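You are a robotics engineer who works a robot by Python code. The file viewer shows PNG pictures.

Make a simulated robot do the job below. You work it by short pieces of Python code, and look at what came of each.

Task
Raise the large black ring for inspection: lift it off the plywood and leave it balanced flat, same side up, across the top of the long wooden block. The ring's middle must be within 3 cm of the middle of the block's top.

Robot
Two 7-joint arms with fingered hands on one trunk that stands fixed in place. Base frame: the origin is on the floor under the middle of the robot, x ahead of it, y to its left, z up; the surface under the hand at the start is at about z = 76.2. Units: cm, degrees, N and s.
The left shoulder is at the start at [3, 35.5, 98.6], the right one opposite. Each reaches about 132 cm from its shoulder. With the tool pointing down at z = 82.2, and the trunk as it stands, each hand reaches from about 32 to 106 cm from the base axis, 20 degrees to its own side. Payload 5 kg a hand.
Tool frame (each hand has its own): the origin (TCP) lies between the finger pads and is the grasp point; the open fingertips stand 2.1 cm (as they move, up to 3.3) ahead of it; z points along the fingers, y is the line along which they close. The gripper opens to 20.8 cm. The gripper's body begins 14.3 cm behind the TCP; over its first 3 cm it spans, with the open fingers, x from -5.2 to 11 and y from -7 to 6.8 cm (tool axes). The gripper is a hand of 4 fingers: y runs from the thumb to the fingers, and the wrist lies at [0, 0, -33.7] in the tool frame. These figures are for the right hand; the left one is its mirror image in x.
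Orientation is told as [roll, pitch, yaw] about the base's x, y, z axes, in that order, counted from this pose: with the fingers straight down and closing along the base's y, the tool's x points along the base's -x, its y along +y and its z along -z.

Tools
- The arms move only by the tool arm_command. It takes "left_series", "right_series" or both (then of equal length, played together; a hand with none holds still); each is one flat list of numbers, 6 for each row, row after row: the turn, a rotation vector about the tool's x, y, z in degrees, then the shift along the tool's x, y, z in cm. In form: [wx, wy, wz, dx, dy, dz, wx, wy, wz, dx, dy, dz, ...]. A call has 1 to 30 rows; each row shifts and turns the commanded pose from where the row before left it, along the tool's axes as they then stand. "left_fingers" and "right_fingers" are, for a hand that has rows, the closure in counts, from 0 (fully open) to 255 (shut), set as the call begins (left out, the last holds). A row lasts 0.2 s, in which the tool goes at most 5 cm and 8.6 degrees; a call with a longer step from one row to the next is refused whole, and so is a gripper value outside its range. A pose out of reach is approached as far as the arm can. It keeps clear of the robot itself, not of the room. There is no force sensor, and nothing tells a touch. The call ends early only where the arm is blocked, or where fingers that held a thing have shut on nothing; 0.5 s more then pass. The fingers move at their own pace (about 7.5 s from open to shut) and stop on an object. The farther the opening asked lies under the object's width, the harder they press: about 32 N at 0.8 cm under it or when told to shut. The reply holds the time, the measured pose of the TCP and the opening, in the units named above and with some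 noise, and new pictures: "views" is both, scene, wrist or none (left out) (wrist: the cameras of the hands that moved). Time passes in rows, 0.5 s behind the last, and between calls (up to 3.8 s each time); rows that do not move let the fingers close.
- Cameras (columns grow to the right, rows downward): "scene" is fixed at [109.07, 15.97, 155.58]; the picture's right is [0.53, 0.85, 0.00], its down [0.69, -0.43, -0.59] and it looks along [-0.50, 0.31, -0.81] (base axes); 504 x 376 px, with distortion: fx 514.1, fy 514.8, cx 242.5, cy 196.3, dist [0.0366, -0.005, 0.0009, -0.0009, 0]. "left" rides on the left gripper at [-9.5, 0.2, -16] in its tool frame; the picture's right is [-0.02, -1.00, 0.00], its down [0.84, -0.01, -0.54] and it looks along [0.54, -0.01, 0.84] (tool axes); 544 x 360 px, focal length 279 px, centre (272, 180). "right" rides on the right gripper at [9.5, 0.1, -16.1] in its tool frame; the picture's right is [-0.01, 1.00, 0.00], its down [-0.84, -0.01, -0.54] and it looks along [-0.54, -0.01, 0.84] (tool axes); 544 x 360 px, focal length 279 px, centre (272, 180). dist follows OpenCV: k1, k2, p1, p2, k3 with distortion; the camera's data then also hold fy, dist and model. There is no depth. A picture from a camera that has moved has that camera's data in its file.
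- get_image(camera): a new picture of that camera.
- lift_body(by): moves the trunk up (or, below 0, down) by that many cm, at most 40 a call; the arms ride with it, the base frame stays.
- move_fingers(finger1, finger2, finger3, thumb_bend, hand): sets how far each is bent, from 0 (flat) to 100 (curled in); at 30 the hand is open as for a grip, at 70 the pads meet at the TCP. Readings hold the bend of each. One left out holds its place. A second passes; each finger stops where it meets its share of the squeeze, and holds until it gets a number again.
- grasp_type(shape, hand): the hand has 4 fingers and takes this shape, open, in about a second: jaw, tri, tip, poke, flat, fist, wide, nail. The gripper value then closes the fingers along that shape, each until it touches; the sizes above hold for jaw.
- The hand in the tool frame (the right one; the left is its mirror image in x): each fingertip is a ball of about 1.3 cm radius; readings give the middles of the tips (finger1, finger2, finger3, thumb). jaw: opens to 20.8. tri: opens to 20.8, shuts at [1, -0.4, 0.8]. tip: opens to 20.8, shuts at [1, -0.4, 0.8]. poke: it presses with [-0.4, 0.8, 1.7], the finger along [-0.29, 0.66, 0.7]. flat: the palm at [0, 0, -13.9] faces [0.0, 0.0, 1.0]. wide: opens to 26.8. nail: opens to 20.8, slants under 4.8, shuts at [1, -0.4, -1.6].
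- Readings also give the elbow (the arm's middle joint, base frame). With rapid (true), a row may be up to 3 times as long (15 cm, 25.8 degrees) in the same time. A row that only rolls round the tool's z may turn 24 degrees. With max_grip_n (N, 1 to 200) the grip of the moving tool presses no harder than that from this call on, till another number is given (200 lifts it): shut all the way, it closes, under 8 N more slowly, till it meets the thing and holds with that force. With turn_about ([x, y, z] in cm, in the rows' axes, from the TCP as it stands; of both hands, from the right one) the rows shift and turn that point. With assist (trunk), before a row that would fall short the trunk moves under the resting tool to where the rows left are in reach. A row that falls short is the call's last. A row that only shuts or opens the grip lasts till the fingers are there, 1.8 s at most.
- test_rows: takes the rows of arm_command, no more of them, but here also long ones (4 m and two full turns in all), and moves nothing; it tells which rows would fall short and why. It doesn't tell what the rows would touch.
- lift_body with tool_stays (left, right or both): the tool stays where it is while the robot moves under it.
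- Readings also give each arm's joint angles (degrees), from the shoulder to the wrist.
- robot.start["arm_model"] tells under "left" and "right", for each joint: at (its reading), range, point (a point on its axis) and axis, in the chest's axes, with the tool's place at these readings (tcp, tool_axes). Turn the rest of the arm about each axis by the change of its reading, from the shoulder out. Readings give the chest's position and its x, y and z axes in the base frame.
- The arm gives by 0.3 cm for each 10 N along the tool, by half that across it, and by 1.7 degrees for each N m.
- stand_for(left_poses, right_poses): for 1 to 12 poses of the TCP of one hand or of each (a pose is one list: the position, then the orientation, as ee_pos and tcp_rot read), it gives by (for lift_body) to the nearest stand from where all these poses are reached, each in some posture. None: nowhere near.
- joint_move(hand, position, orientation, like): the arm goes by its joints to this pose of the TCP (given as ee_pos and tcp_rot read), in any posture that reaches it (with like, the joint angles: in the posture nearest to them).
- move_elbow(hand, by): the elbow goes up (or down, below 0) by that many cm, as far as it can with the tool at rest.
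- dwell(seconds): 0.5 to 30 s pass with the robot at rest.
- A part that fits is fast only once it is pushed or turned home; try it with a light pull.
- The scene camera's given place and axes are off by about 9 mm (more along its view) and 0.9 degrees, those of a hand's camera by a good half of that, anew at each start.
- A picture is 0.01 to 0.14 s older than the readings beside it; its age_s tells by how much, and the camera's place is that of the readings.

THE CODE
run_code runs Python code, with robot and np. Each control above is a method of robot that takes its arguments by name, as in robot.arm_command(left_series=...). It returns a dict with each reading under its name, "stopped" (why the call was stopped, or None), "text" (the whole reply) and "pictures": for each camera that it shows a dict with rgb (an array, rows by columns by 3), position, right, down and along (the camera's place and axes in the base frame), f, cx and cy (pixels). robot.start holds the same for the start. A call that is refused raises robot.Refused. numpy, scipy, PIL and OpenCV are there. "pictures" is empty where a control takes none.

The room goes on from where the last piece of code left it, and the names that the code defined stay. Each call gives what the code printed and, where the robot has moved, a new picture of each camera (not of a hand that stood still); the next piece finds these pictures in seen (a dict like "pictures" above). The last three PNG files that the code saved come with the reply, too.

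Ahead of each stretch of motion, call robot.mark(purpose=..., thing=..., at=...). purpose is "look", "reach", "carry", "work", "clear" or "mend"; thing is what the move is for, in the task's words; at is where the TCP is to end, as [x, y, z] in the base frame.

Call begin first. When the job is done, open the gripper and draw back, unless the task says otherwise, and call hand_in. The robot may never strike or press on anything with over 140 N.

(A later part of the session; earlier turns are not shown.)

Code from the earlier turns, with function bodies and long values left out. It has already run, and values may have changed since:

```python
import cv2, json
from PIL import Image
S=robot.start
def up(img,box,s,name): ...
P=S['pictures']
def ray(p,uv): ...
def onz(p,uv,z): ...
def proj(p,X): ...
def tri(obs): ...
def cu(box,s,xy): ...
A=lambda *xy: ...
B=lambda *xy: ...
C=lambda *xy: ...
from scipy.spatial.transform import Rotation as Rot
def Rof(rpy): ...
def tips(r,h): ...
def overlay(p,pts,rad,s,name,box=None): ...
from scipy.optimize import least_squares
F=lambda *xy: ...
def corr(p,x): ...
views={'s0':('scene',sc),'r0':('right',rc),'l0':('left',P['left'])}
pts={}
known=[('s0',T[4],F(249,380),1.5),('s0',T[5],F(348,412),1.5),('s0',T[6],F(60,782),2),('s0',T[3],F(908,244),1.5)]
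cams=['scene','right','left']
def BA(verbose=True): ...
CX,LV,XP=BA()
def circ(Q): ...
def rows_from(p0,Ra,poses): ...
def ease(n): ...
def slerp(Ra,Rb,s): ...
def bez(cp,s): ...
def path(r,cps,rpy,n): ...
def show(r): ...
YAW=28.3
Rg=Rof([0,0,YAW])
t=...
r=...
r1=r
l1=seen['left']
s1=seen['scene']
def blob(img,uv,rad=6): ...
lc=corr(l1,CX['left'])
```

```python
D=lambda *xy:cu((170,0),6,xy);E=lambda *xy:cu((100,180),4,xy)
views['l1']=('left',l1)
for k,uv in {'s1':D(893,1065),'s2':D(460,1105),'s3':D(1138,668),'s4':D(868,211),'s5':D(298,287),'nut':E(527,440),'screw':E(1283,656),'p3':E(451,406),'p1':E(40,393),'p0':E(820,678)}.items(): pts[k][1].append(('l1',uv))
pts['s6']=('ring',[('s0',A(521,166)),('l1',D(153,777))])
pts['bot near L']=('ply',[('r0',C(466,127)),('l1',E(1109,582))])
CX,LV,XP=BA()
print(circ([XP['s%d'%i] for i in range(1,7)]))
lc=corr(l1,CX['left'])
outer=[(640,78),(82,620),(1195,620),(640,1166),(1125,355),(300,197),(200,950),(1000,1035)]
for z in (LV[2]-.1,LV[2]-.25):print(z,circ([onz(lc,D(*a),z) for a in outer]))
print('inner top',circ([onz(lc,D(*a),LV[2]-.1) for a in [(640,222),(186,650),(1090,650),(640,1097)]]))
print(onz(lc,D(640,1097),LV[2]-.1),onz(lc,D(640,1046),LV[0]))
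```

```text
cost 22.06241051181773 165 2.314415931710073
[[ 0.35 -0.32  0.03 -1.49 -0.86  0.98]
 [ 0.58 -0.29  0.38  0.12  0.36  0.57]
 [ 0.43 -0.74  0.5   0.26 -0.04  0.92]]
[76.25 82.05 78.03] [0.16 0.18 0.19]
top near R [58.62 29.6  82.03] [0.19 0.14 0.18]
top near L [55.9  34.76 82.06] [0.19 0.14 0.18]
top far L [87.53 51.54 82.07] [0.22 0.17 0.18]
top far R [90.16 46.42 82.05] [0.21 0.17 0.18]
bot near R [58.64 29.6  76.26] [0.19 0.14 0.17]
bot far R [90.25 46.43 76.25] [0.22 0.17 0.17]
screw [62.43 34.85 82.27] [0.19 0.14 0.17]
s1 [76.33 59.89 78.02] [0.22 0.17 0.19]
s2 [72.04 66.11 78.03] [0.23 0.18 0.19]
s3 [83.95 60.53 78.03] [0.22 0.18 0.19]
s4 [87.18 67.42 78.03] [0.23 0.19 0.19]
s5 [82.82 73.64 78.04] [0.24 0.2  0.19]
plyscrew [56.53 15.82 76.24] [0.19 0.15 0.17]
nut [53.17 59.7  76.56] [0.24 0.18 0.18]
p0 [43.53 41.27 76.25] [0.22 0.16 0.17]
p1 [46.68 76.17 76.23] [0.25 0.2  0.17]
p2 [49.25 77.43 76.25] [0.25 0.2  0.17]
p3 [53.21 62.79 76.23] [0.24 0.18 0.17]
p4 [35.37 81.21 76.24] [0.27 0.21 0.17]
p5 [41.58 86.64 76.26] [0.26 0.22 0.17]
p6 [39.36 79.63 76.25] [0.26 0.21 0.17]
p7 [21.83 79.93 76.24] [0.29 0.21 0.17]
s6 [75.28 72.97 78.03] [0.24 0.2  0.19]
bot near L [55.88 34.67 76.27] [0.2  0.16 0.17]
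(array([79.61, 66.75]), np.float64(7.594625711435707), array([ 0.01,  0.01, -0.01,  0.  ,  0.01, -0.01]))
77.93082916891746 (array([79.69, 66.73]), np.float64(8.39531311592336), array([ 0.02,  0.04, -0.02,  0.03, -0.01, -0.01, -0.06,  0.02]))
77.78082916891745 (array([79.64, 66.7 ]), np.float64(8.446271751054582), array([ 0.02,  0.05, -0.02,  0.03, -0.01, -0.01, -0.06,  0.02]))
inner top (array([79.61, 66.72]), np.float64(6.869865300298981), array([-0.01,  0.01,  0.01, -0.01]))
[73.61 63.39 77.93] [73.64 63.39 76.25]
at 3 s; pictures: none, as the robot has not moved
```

```python
robot.mark(purpose='reach',thing='large black ring',at=[79.63,66.73,78.9])
r=robot.arm_command(left_series=path(r,[[79.63,66.73,83],[79.63,66.73,78.9]],[0,0,YAW],7),left_fingers=40,views='both')
show(r);r2=r;print(tips(r,'left'))
up(r['pictures']['left']['rgb'],(60,0,490,260),3,'a.png')
up(r['pictures']['scene']['rgb'],(330,150,490,310),6,'b.png')
```

```text
stopped None
time 5.2
left_ee_pos [79.54, 66.77, 78.83]
left_tcp_rot [0.0, 0.2, 28.2]
left_finger_gap 17.23
left_shape jaw
left_bend [36.0, 36.0, 36.0, 37.0]
left_fingertips [[-3.02, 9.97, 0.83], [2.87, 10.01, 0.85], [2.88, -10.06, 0.84], [-2.93, -9.99, 0.8]]
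left_joint angles [-46.3, 135.4, 31.6, 71.5, -54.0, 77.0, -54.1]
left_elbow [33.4, 69.86, 121.01]
chest position [1.07, -0.07, 98.67]
[[77.49 76.98 77.99]
 [72.28 74.23 77.99]
 [81.75 56.54 78.  ]
 [86.84 59.35 78.02]]
at 5 s; pictures: scene, left, a.png, b.png
```

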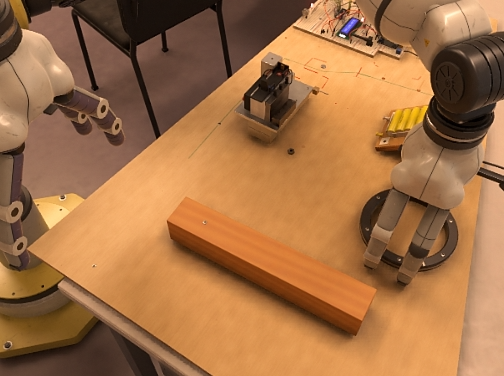

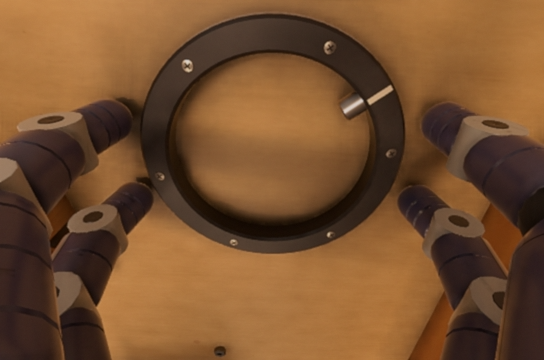

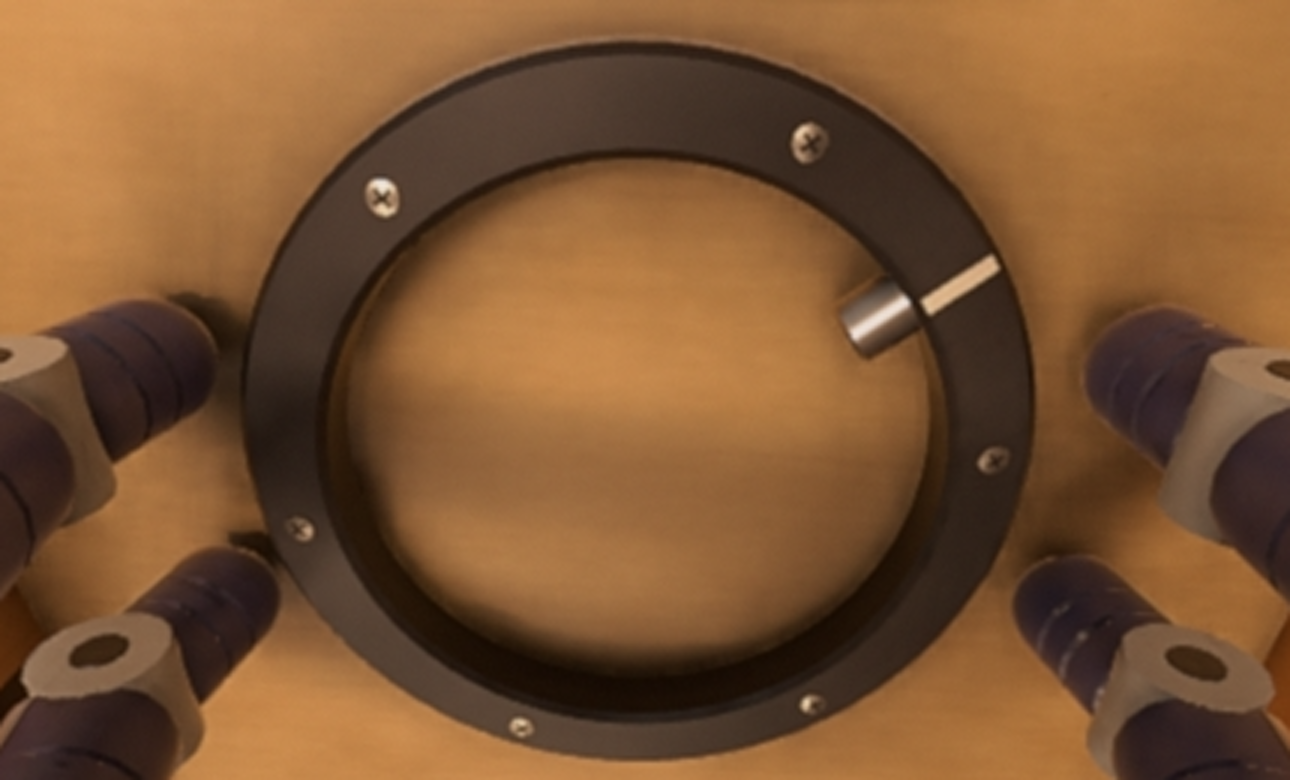

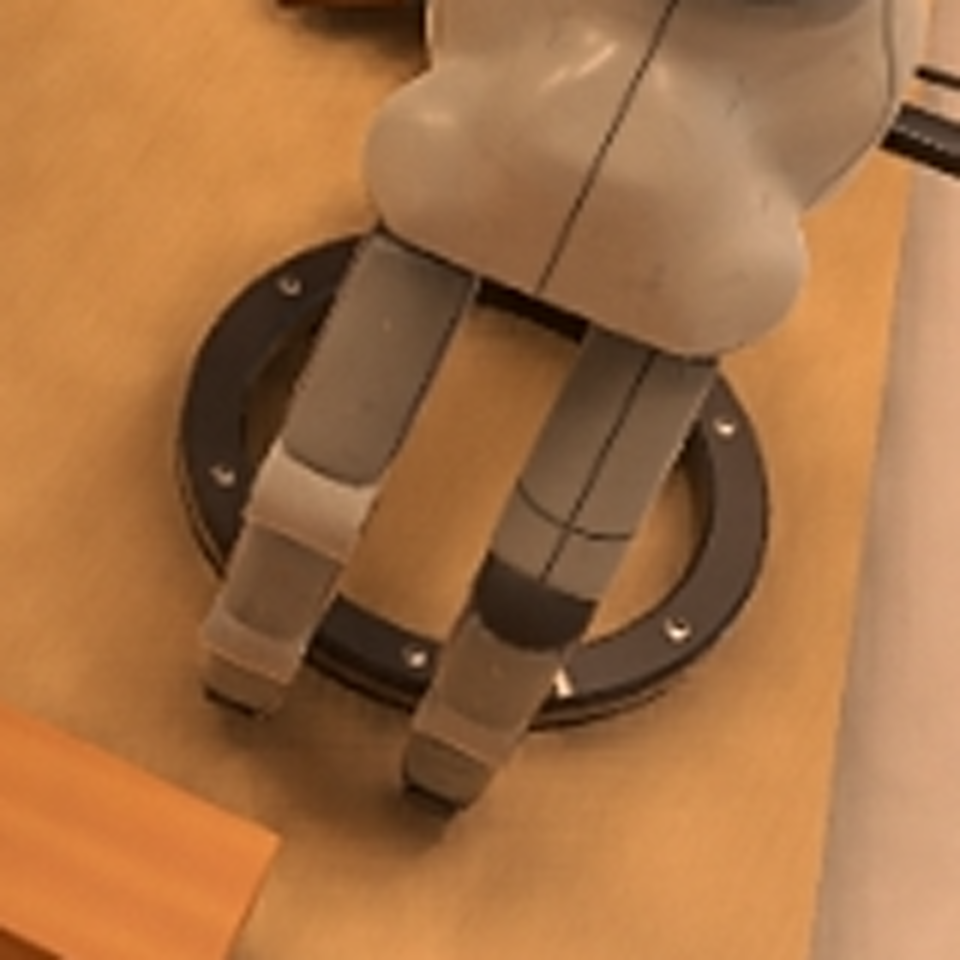

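```python
l2=r['pictures']['left'];G=lambda *xy:cu((60,0),3,xy)
views['l2']=('left',l2)
for k,uv in {'s1':G(812,705),'s2':G(521,727),'s3':G(993,460),'s4':G(810,143),'s5':G(382,197),'s6':G(299,528)}.items(): pts[k][1].append(('l2',uv))
pts['nut'][1].append(('l2',(220,350.5)))
CX,LV,XP=BA(False)
print(CX,LV,circ([XP['s%d'%i] for i in range(1,7)]))
bt=np.array([XP[k] for k in ['top near R','top near L','top far L','top far R']]);print(bt.mean(0));d=(bt[2]+bt[3]-bt[0]-bt[1]);print(np.degrees(np.arctan2(d[1],d[0])))
```

```text
{'scene': array([ 0.45, -0.18,  0.02, -1.67, -0.75,  1.07]), 'right': array([ 0.58, -0.22,  0.44,  0.16,  0.36,  0.64]), 'left': array([ 0.64, -0.94,  0.43,  0.3 ,  0.11,  0.84])} [76.24 82.04 78.04] (array([79.58, 66.81]), np.float64(7.614623596766784), array([ 0.01, -0.01, -0.  , -0.  ,  0.  ,  0.  ]))
[73.02 40.63 82.04]
27.981324700603427
at 5 s; pictures: none, as the robot has not moved
```

```python
robot.mark(purpose='reach',thing='large black ring',at=[79.58,66.8,78.5])
r=robot.arm_command(left_series=[0,0,0,0,0,0.35])
r=robot.arm_command(left_series=[0]*6,left_fingers=255,max_grip_n=22,views='both')
print(r['text']);r3=r;print(tips(r,'left'))
up(r['pictures']['left']['rgb'],(60,0,490,260),3,'a.png')
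up(r['pictures']['scene']['rgb'],(330,150,490,310),6,'b.png')
```

```text
time: 7.3
left_ee_pos: [79.55, 66.76, 78.43]
left_tcp_rot: [0.3, -0.2, 28.2]
left_finger_gap: 15.48
left_shape: jaw
left_bend: [40.0, 41.0, 40.0, 40.0]
left_fingertips: [[-2.99, 9.01, 0.87], [2.87, 8.96, 0.92], [2.92, -9.16, 0.8], [-3.08, -9.08, 0.83]]
left_joint angles: [-46.2, 135.3, 31.4, 72.0, -54.4, 76.4, -53.7]
left_elbow: [33.46, 69.93, 121.02]
right_ee_pos: [54.82, 15.74, 97.47]
right_tcp_rot: [0.0, 0.0, 35.1]
right_finger_gap: 20.82
right_shape: jaw
right_bend: [30.0, 30.0, 30.0, 30.0]
right_fingertips: [[2.93, 11.55, 0.89], [-2.84, 11.67, 0.96], [-2.84, -11.58, 0.87], [2.85, -11.76, 0.8]]
right_joint angles: [124.6, -1.8, -90.1, 79.9, -58.0, 94.3, 137.8]
right_elbow: [46.22, -30.52, 125.46]
left joints allow a turn about the tool's z of: [120.0, -230.0]
trunk travel left (down, up): [-36.5, 25.6]
chest position: [1.07, -0.08, 98.67]
chest axes: [[0.9992, 0.0, -0.0408], [0.0001, 1.0, 0.0], [0.0408, 0.0, 0.9992]]
[[77.93 76.12 77.62]
 [72.79 73.31 77.55]
 [81.31 57.31 77.57]
 [86.56 60.22 77.56]]
at 7 s; pictures: scene, left, a.png, b.png
```

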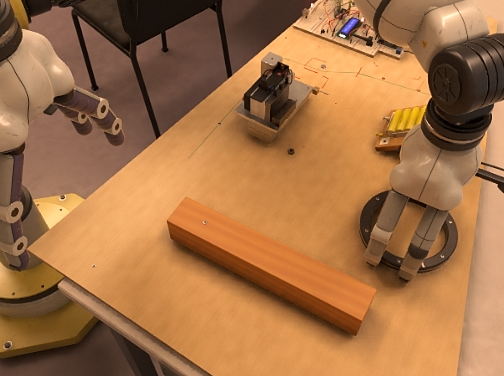

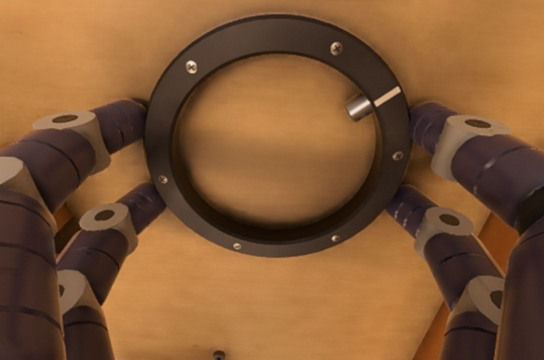

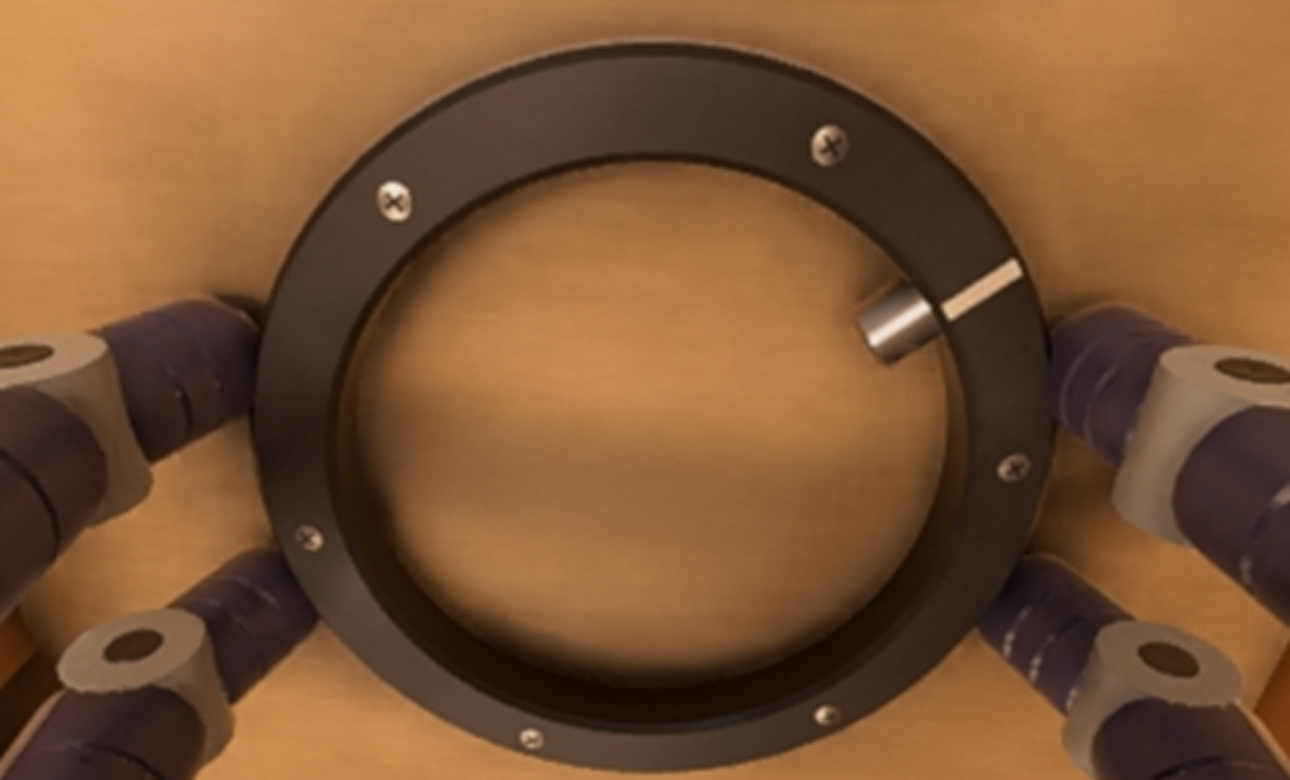

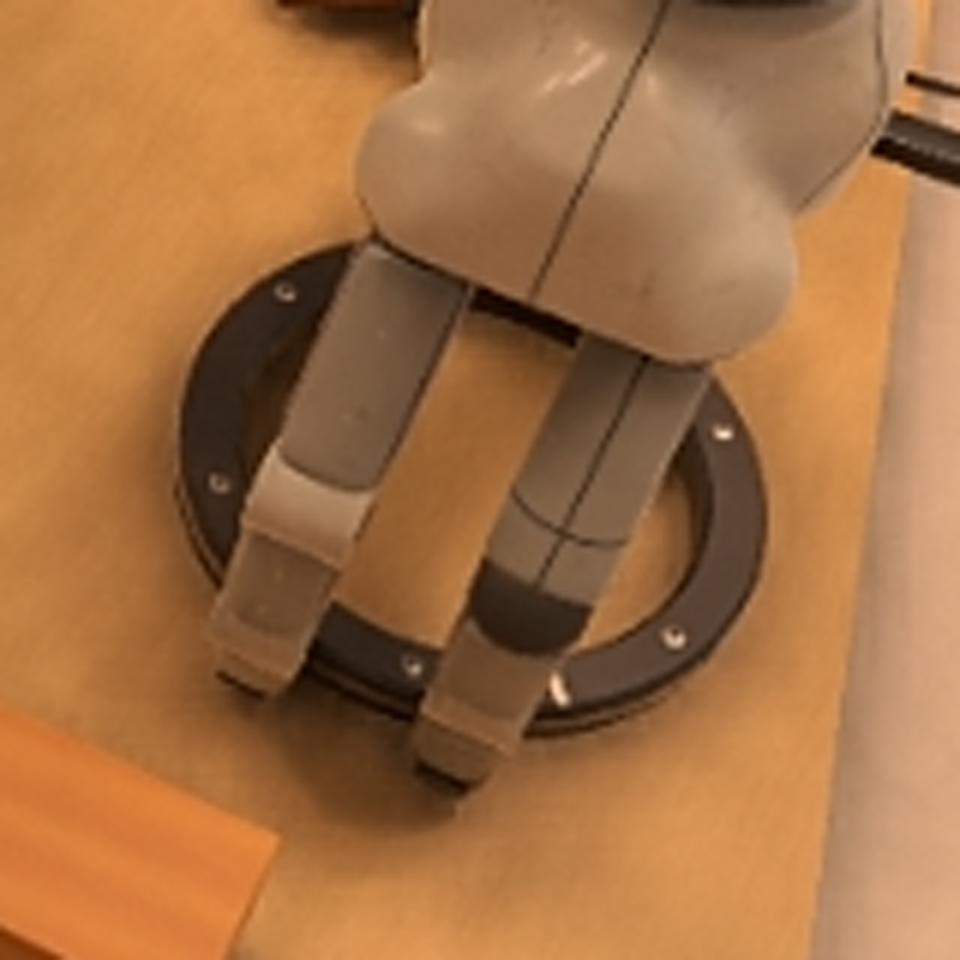

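```python
l3=r3['pictures']['left']
robot.mark(purpose='carry',thing='large black ring',at=[73.0,40.65,84.25])
r=robot.arm_command(left_series=path(r,[[79.55,66.76,87.5]],[0,0,28.2],9),views='both')
show(r);r4=r
up(r['pictures']['left']['rgb'],(60,0,490,260),3,'a.png')
```

```text
stopped stopped in row 9 (left hand): the held thing left the tool; the commanded pose is now the measured one
time 9.5
left_ee_pos [79.6, 66.8, 87.48]
left_tcp_rot [-0.2, 0.0, 28.1]
left_finger_gap 10.85
left_shape jaw
left_bend [53.0, 53.0, 53.0, 46.0]
left_fingertips [[-2.81, 5.7, 0.94], [2.95, 5.66, 0.78], [2.86, -5.69, 0.67], [-3.05, -7.41, 0.86]]
left_joint angles [-42.1, 137.4, 32.0, 67.3, -51.6, 83.7, -56.1]
left_elbow [32.5, 68.43, 123.89]
chest position [1.08, -0.08, 98.66]
at 10 s; pictures: scene, left, a.png
```

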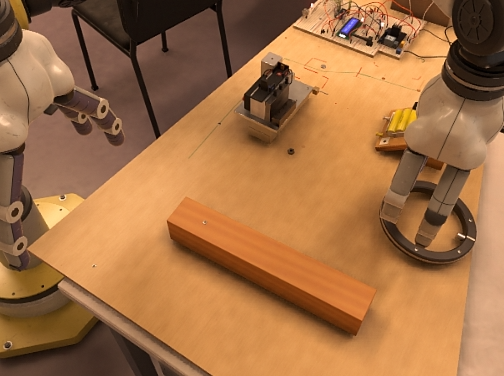

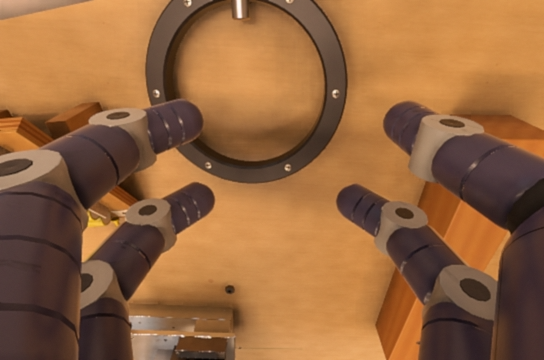

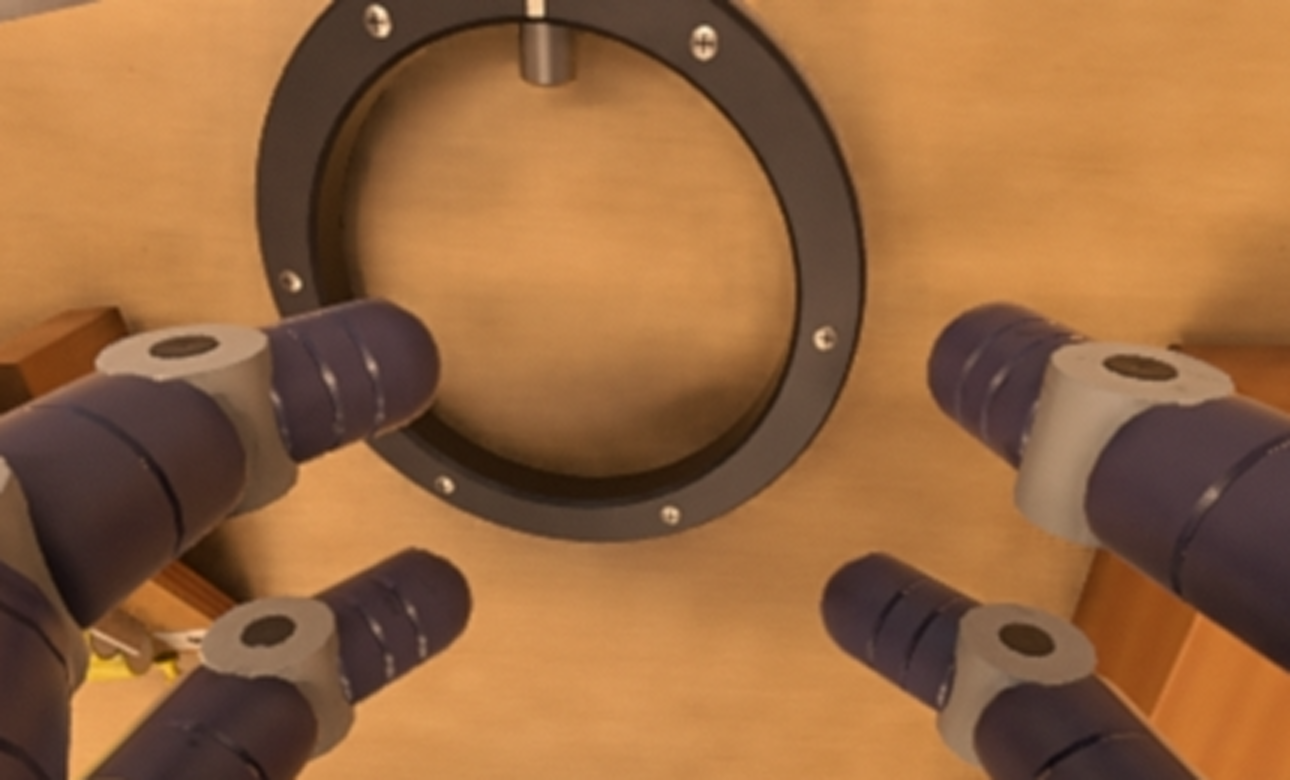

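```python
g1=robot.get_image(camera='left');g2=robot.get_image(camera='scene')
print(g1['text'])
l4=g1['pictures']['left'];s4=g2['pictures']['scene']
up(l4['rgb'],(60,0,490,260),3,'a.png')
up(s4['rgb'],(344,140,504,290),6,'b.png')
up(r4['pictures']['scene']['rgb'],(344,140,504,290),6,'c.png')
```

```text
taken
at 12 s; pictures: a.png, b.png, c.png
```

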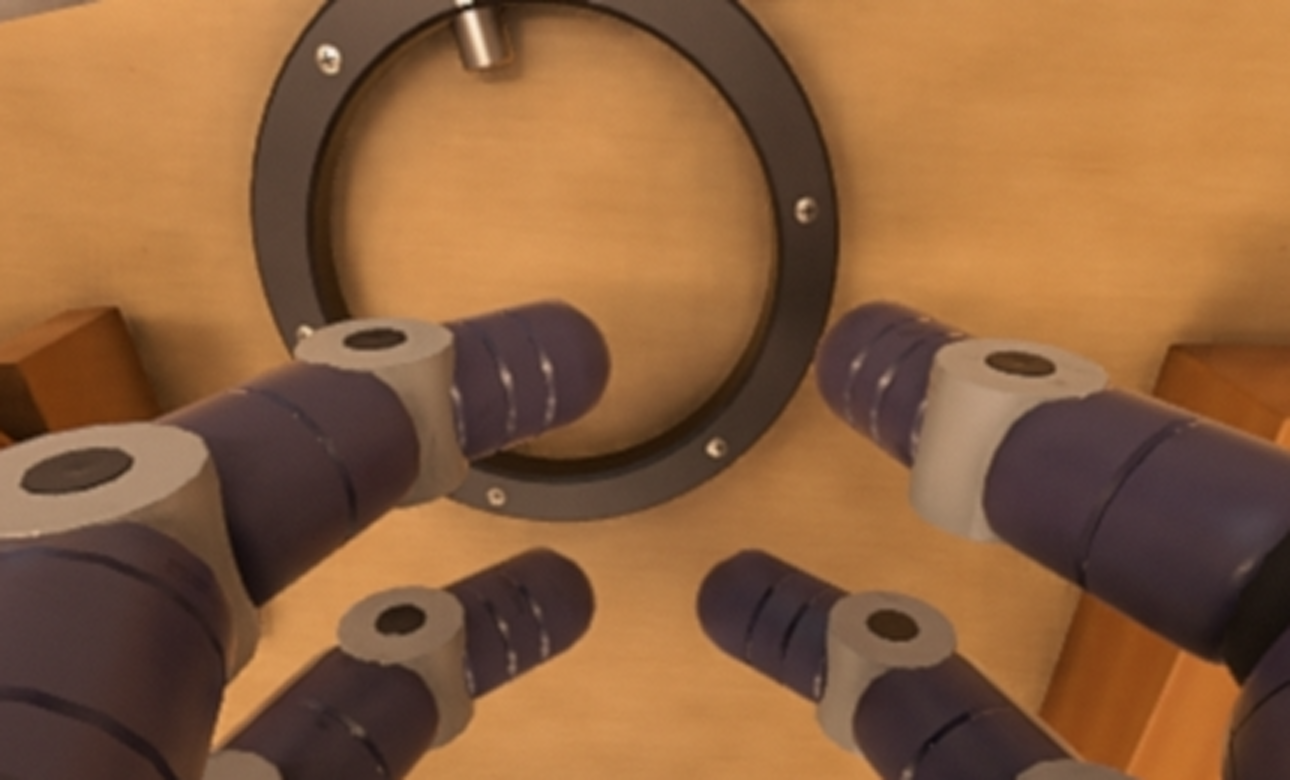

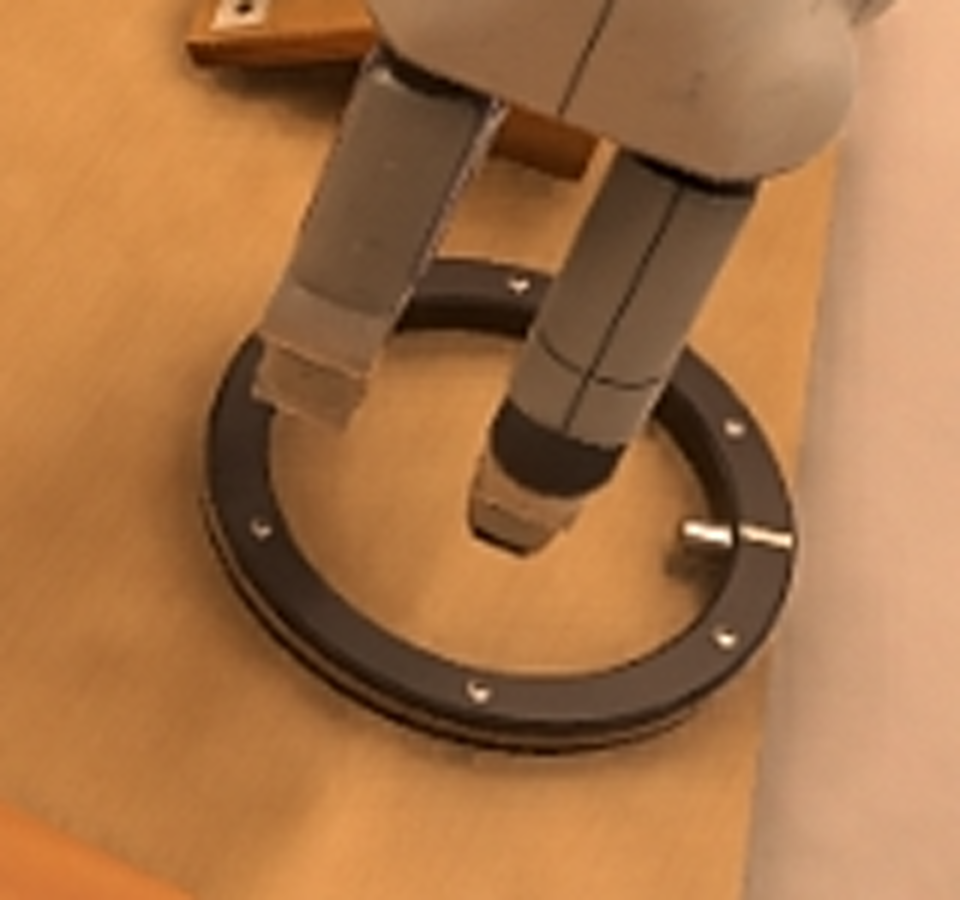

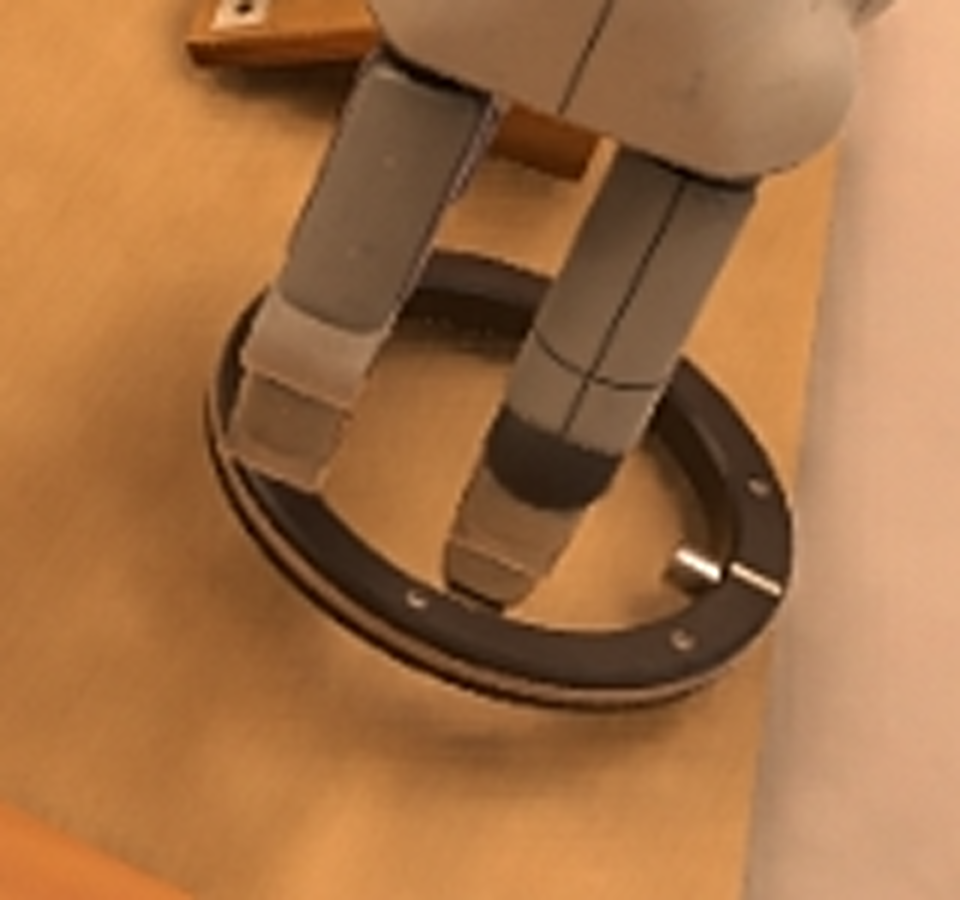

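```python
g1=robot.get_image(camera='left');g2=robot.get_image(camera='scene');g3=robot.get_image(camera='right')
print(list(g1.keys()))
l5=g1['pictures']['left'];s5=g2['pictures']['scene'];rc5=g3['pictures']['right']
def gam(img,g=.55): return (255*(img/255.)**g).astype(np.uint8)
up(l5['rgb'],(60,0,490,260),3,'a.png')
im=np.vstack([np.hstack([gam(p['rgb'])[85:235,85:185],gam(p['rgb'])[85:235,370:470]]) for p in (l2,l3)])
up(im,(0,0,200,300),5,'b.png')
up(gam(rc5['rgb'],.7),(350,275,450,355),10,'c.png')
```

```text
['stopped', 'text', 'taken', 'pictures']
at 13 s; pictures: a.png, b.png, c.png
```

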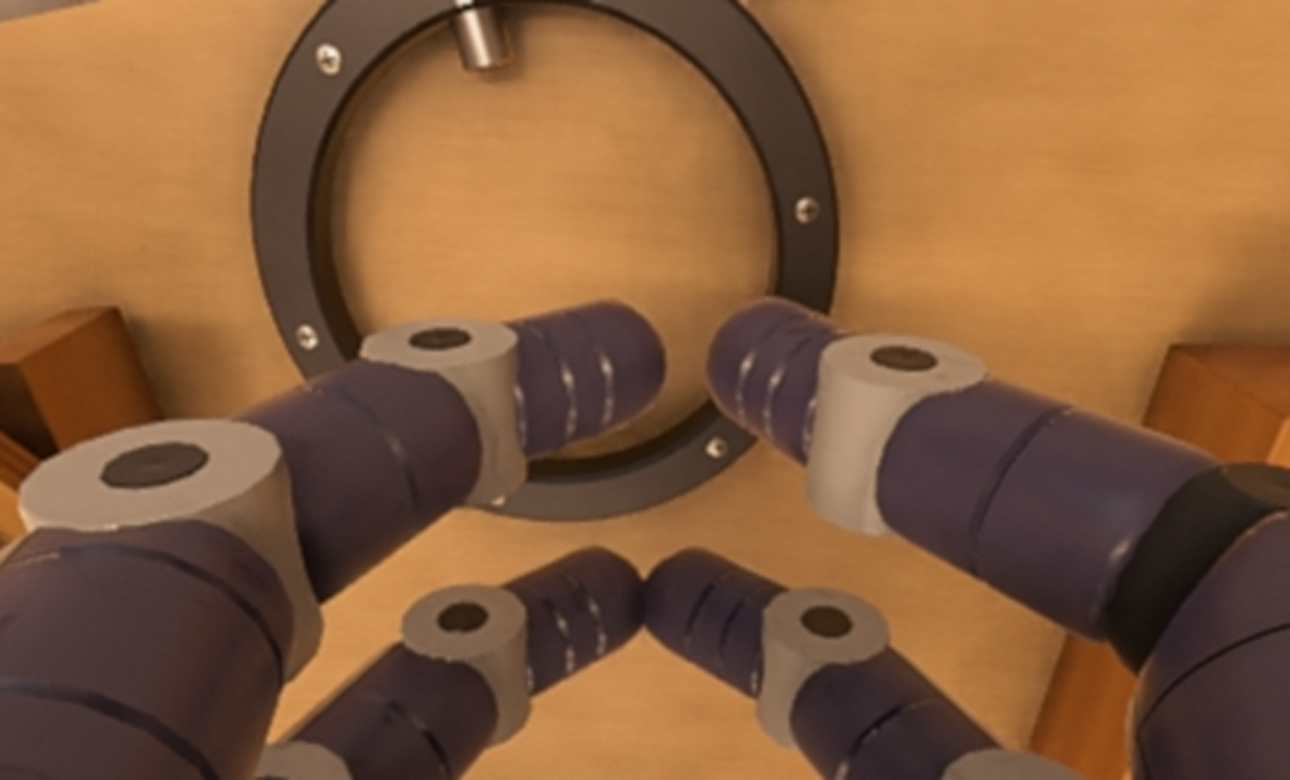

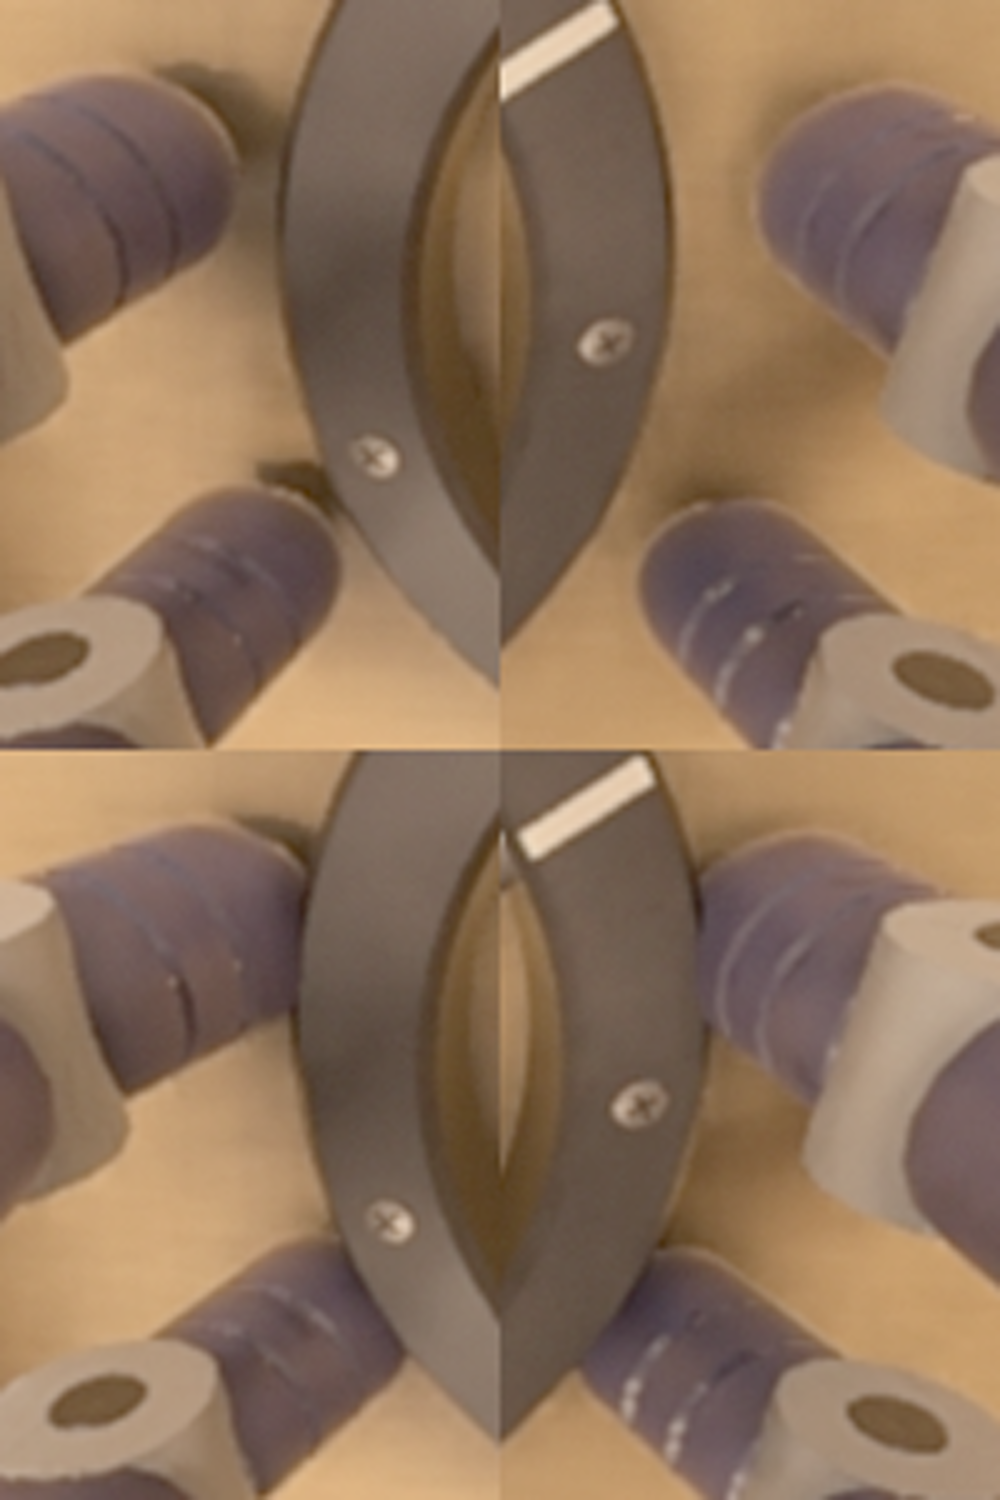

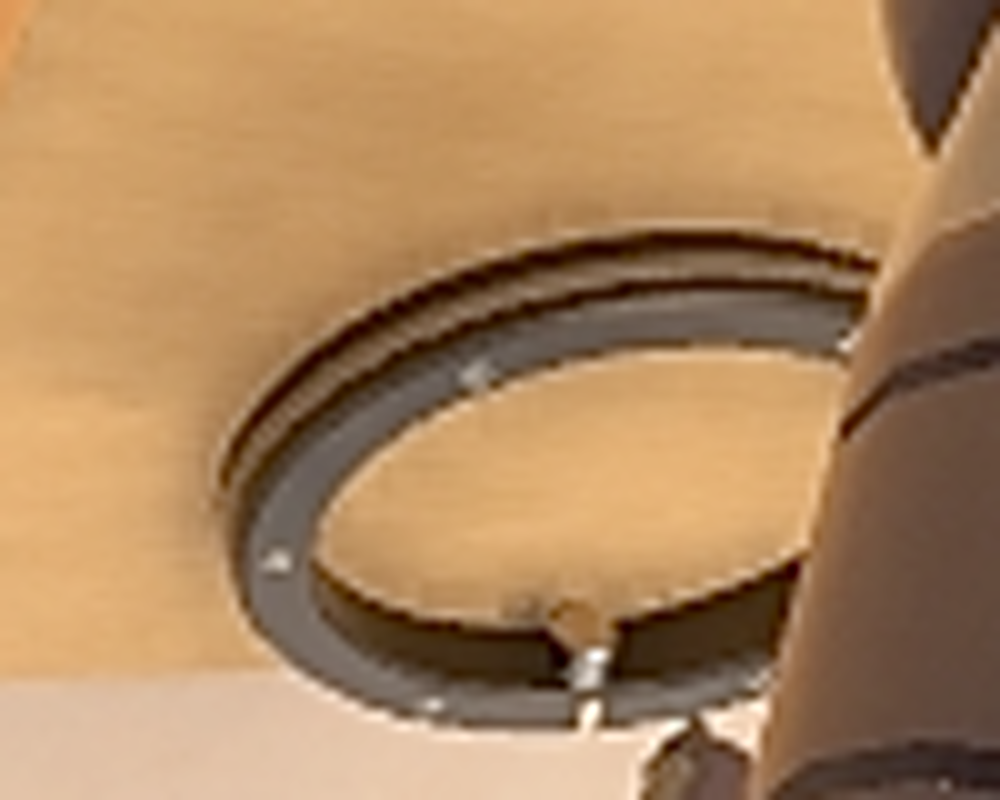

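```python
from scipy.ndimage import map_coordinates, gaussian_filter
def toolcam(p,r):
    R=Rof(r['left_tcp_rot']);q=dict(p);q['position']=R.T@(p['position']-np.array(r['left_ee_pos']))
    for k in('right','down','along'):q[k]=R.T@p[k]
    return q
for p,rr in((P['left'],S),(l1,r1),(l2,r2),(l3,r3)):
    q=toolcam(p,rr);print(q['position'],np.round(q['right'],4).tolist(),np.round(q['along'],4).tolist())
TC=toolcam(l2,r2)
def sil(cam,c,rad,angs):
    d=c-cam['position'];L=np.linalg.norm(d);d=d/L
    a=cam['right']-d*(cam['right']@d);a/=np.linalg.norm(a);b=np.cross(d,a)
    s=rad/L
    return proj(cam,cam['position']+10*(np.sqrt(1-s*s)*d+s*(np.outer(np.cos(angs),a)+np.outer(np.sin(angs),b))))
cam=corr(TC,CX['left'])
obs=[];tiles=[]
for p,tp in((P['left'],S['left_fingertips']),(l1,r1['left_fingertips']),(l2,r2['left_fingertips']),(l5,[None,[2.9,1.3,.83],[2.9,-1.3,.83],None])):
    red=gaussian_filter(p['rgb'][...,0].astype(float),.5);vis=cv2.resize(p['rgb'],None,fx=4,fy=4,interpolation=cv2.INTER_CUBIC);row=[]
    for i,c in enumerate(tp):
        if c is None: row.append(np.zeros((280,280,3),np.uint8));continue
        c=np.array(c);uc=proj(cam,c)[0]
        angs=np.radians(np.arange(-20,51,10) if i<2 else 180-np.arange(-20,51,10))
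        for e in sil(cam,c,1.3,np.radians(np.arange(0,360,6))):cv2.circle(vis,tuple(int((v+.5)*4) for v in e),1,(0,255,0),-1)
        for e in sil(cam,c,1.3,angs):
            n=(e-uc)/np.linalg.norm(e-uc);ts=np.arange(-6,6,.1);Q=e+ts[:,None]*n
            g=np.gradient(map_coordinates(red,[Q[:,1],Q[:,0]],order=3));k=g.argmax()
            if g[k]>1.5: obs.append((c,Q[k]));cv2.circle(vis,tuple(int((v+.5)*4) for v in Q[k]),2,(255,0,0),-1)
        x,y=(uc*4).astype(int);row.append(vis[y-140:y+140,x-140:x+140].copy())
    tiles.append(np.hstack(row))
Image.fromarray(np.vstack(tiles)).save('a.png')
def res(x):
    cam=corr(TC,x[:6]);o=[]
    for c,uv in obs:
        p0,d=ray(cam,uv);o.append((np.linalg.norm(np.cross(c-p0,d))-x[6])/.1)
    return np.r_[o,(x[:3]-CX['left'][:3])/.2,x[3:6]/1]
s=least_squares(res,np.r_[CX['left'],1.3],loss='soft_l1');print(s.x,np.std(s.fun),np.sqrt(np.diag(np.linalg.inv(s.jac.T@s.jac))));print(CX['left'])
```

```text
[ -9.54   0.2  -15.93] [-0.0141, -0.9999, 0.002] [0.5394, -0.0058, 0.842]
[ -9.28   0.23 -15.87] [-0.0146, -0.9999, -0.0009] [0.5384, -0.0086, 0.8427]
[ -9.39   0.18 -15.9 ] [-0.0145, -0.9999, -0.0013] [0.5372, -0.0088, 0.8434]
[ -9.58   0.18 -15.98] [-0.0153, -0.9998, -0.003] [0.5382, -0.0108, 0.8428]
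[ 0.61 -0.86  0.27  0.14  0.1   1.11  1.33] 0.4628373079368458 [0.2  0.2  0.14 0.09 0.07 0.09 0.04]
[ 0.64 -0.94  0.43  0.3   0.11  0.84]
at 13 s; pictures: a.png
```

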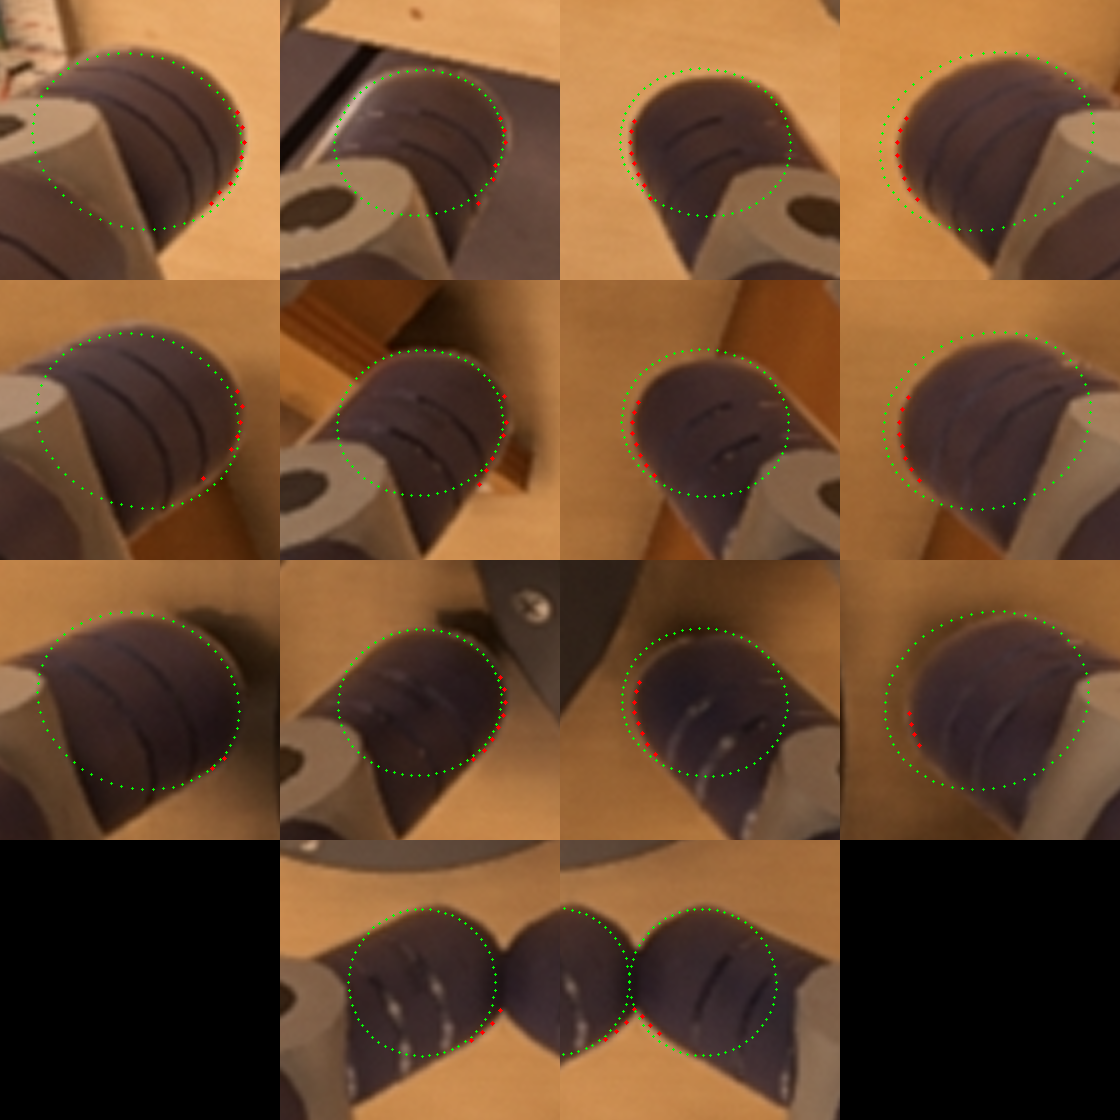

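```python
tipobs=obs
def BA2():
    names=list(pts);X0=np.array([XP[n] for n in names]);lv=[v for v in views if v[0]=='l'];nl=len(lv)
    def res(x):
        cx=x[:18].reshape(3,6);L=dict(zip(['ply','top','ring'],x[18:21]));pv=x[22:22+6*nl].reshape(nl,6);X=x[22+6*nl:].reshape(-1,3)
        V={v:corr(p,cx[cams.index(c)]+(pv[lv.index(v)] if v in lv else 0)) for v,(c,p) in views.items()}
        r=[cx[0]/[.9,.9,.9,.9,.9,1.5],cx[1]/[.5,.5,.5,.4,.4,.8],cx[2]/[.5,.5,.5,.4,.4,.8],[(L['ply']-76.2)/1],(pv/[.1,.1,.1,.05,.05,.05]).ravel()]
        for n,Y in zip(names,X):
            l,o=pts[n]
            if l:r.append([(Y[2]-L[l])/.04])
            for v,uv in o:r.append((proj(V[v],Y)[0]-uv)/.4)
        for v,Y,uv,s in known:r.append((proj(V[v],Y)[0]-uv)/(s*1.5))
        cam=corr(TC,cx[2])
        for c,uv in tipobs:
            p0,d=ray(cam,uv);r.append([(np.linalg.norm(np.cross(c-p0,d))-x[21])/.1])
        return np.concatenate(r)
    s=least_squares(res,np.r_[CX['scene'],CX['right'],CX['left'],LV,1.3,np.zeros(6*nl),X0.ravel()],loss='soft_l1',f_scale=2)
    x=s.x;sd=np.sqrt(np.diag(np.linalg.inv(s.jac.T@s.jac)));print(s.cost,x[:18].reshape(3,6),x[18:22],sd[18:22])
    return dict(zip(cams,x[:18].reshape(3,6))),x[18:21],dict(zip(names,x[22+6*nl:].reshape(-1,3)))
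CX,LV,XP=BA2()
c0,RS,_=circ([XP['s%d'%i] for i in range(1,7)]);print(c0,RS)
bt=np.array([XP[k] for k in ['top near R','top near L','top far L','top far R']]);print('block',bt.mean(0))
def ringpose(cam,uvs,x0):
    # uvs: {index 0..5 counter-clockwise about +z of the frame: pixel}
    def f(x):
        R=Rot.from_euler('zyx',[x[5],x[4],x[3]],degrees=True).as_matrix()
        return np.concatenate([proj(cam,x[:3]+R@[RS*np.cos(i*np.pi/3),RS*np.sin(i*np.pi/3),0])[0]-uv for i,uv in uvs.items()])
    b=min((least_squares(f,np.r_[x0,0,0,a]) for a in (0,90,180,270)),key=lambda s:s.cost);return b.x,round(b.cost,2)
camT=corr(TC,CX['left'])
print('l2 tool',ringpose(camT,dict(enumerate([G(812,705),G(521,727),G(299,528),G(382,197),G(810,143),G(993,460)])),[0,0,0]))
print('l3 tool',ringpose(camT,dict(enumerate([G(827,715),G(531,738),G(309,538),G(394,201),G(830,145),G(1014,467)])),[0,0,0]))
lc=corr(l5,CX['left'])
print('now',circ([onz(lc,G(*a),LV[2]) for a in [(328,58),(307,337),(497,496),(716,447),(806,209)]]))
print('outer',circ([onz(lc,G(*a),LV[2]-.25) for a in [(250,200),(839,220),(570,521),(324,0),(742,0)]]))
scc=corr(s5,CX['scene']);H=lambda *xy:cu((344,140),6,xy)
print('scene',circ([onz(scc,H(*a),LV[2]) for a in [(518,284),(734,427),(725,636),(478,689),(261,526)]]))
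print('ply edge',onz(scc,H(835,160),LV[0]),onz(scc,H(745,890),LV[0]))
print('ramp',onz(scc,F(1128,449),LV[0]),onz(scc,F(1322,509),LV[0]),onz(lc,G(118,308),LV[0]))
```

```text
30.162250283241782 [[ 0.43 -0.67 -0.17 -0.96 -0.77  1.04]
 [ 0.62 -0.19  0.14  0.11  0.3   0.6 ]
 [ 0.28 -0.67  0.18  0.05 -0.01  1.1 ]] [76.08 81.89 77.86  1.33] [0.11 0.11 0.1  0.04]
[79.36 66.9 ] 7.60232520972402
block [72.94 40.7  81.89]
l2 tool (array([  0.08,   0.21,   0.98,   0.16,  -0.1 , -36.96]), np.float64(0.13))
l3 tool (array([  0.08,  -0.1 ,   0.64,   0.18,   0.2 , 322.88]), np.float64(0.36))
now (array([80.21, 70.55]), np.float64(7.598957589083814), array([ 0.01, -0.02,  0.03, -0.02,  0.  ]))
outer (array([80.27, 70.54]), np.float64(8.501469695430481), array([-0.01, -0.02,  0.01,  0.  ,  0.02]))
scene (array([80.19, 70.46]), np.float64(7.579777155338297), array([-0.01,  0.01,  0.01, -0.02,  0.02]))
ply edge [75.89 89.79 76.08] [93.34 67.8  76.08]
ramp [61.41 74.84 76.08] [72.13 82.2  76.08] [72.23 82.08 76.08]
at 13 s; pictures: none, as the robot has not moved
```

```python
robot.mark(purpose='mend',thing='large black ring',at=[80.22,70.55,78.1])
r=robot.arm_command(left_series=path(r4,[[80.22,70.55,86],[80.22,70.55,84],[80.22,70.55,80.8]],[0,0,YAW],30),left_fingers=40,views='both')
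show(r);r5=r
up(r['pictures']['left']['rgb'],(60,0,490,260),3,'a.png')
```

```text
stopped None
time 20.3
left_ee_pos [80.15, 70.45, 80.9]
left_tcp_rot [-0.1, 0.0, 28.1]
left_finger_gap 17.18
left_shape jaw
left_bend [37.0, 37.0, 36.0, 37.0]
left_fingertips [[-2.91, 9.96, 0.82], [2.87, 10.01, 0.73], [2.86, -9.94, 0.75], [-3.05, -9.98, 0.81]]
left_joint angles [-46.2, 135.4, 30.5, 66.4, -52.5, 79.2, -58.9]
left_elbow [33.24, 69.94, 120.87]
chest position [1.07, -0.07, 98.67]
at 20 s; pictures: scene, left, a.png
```

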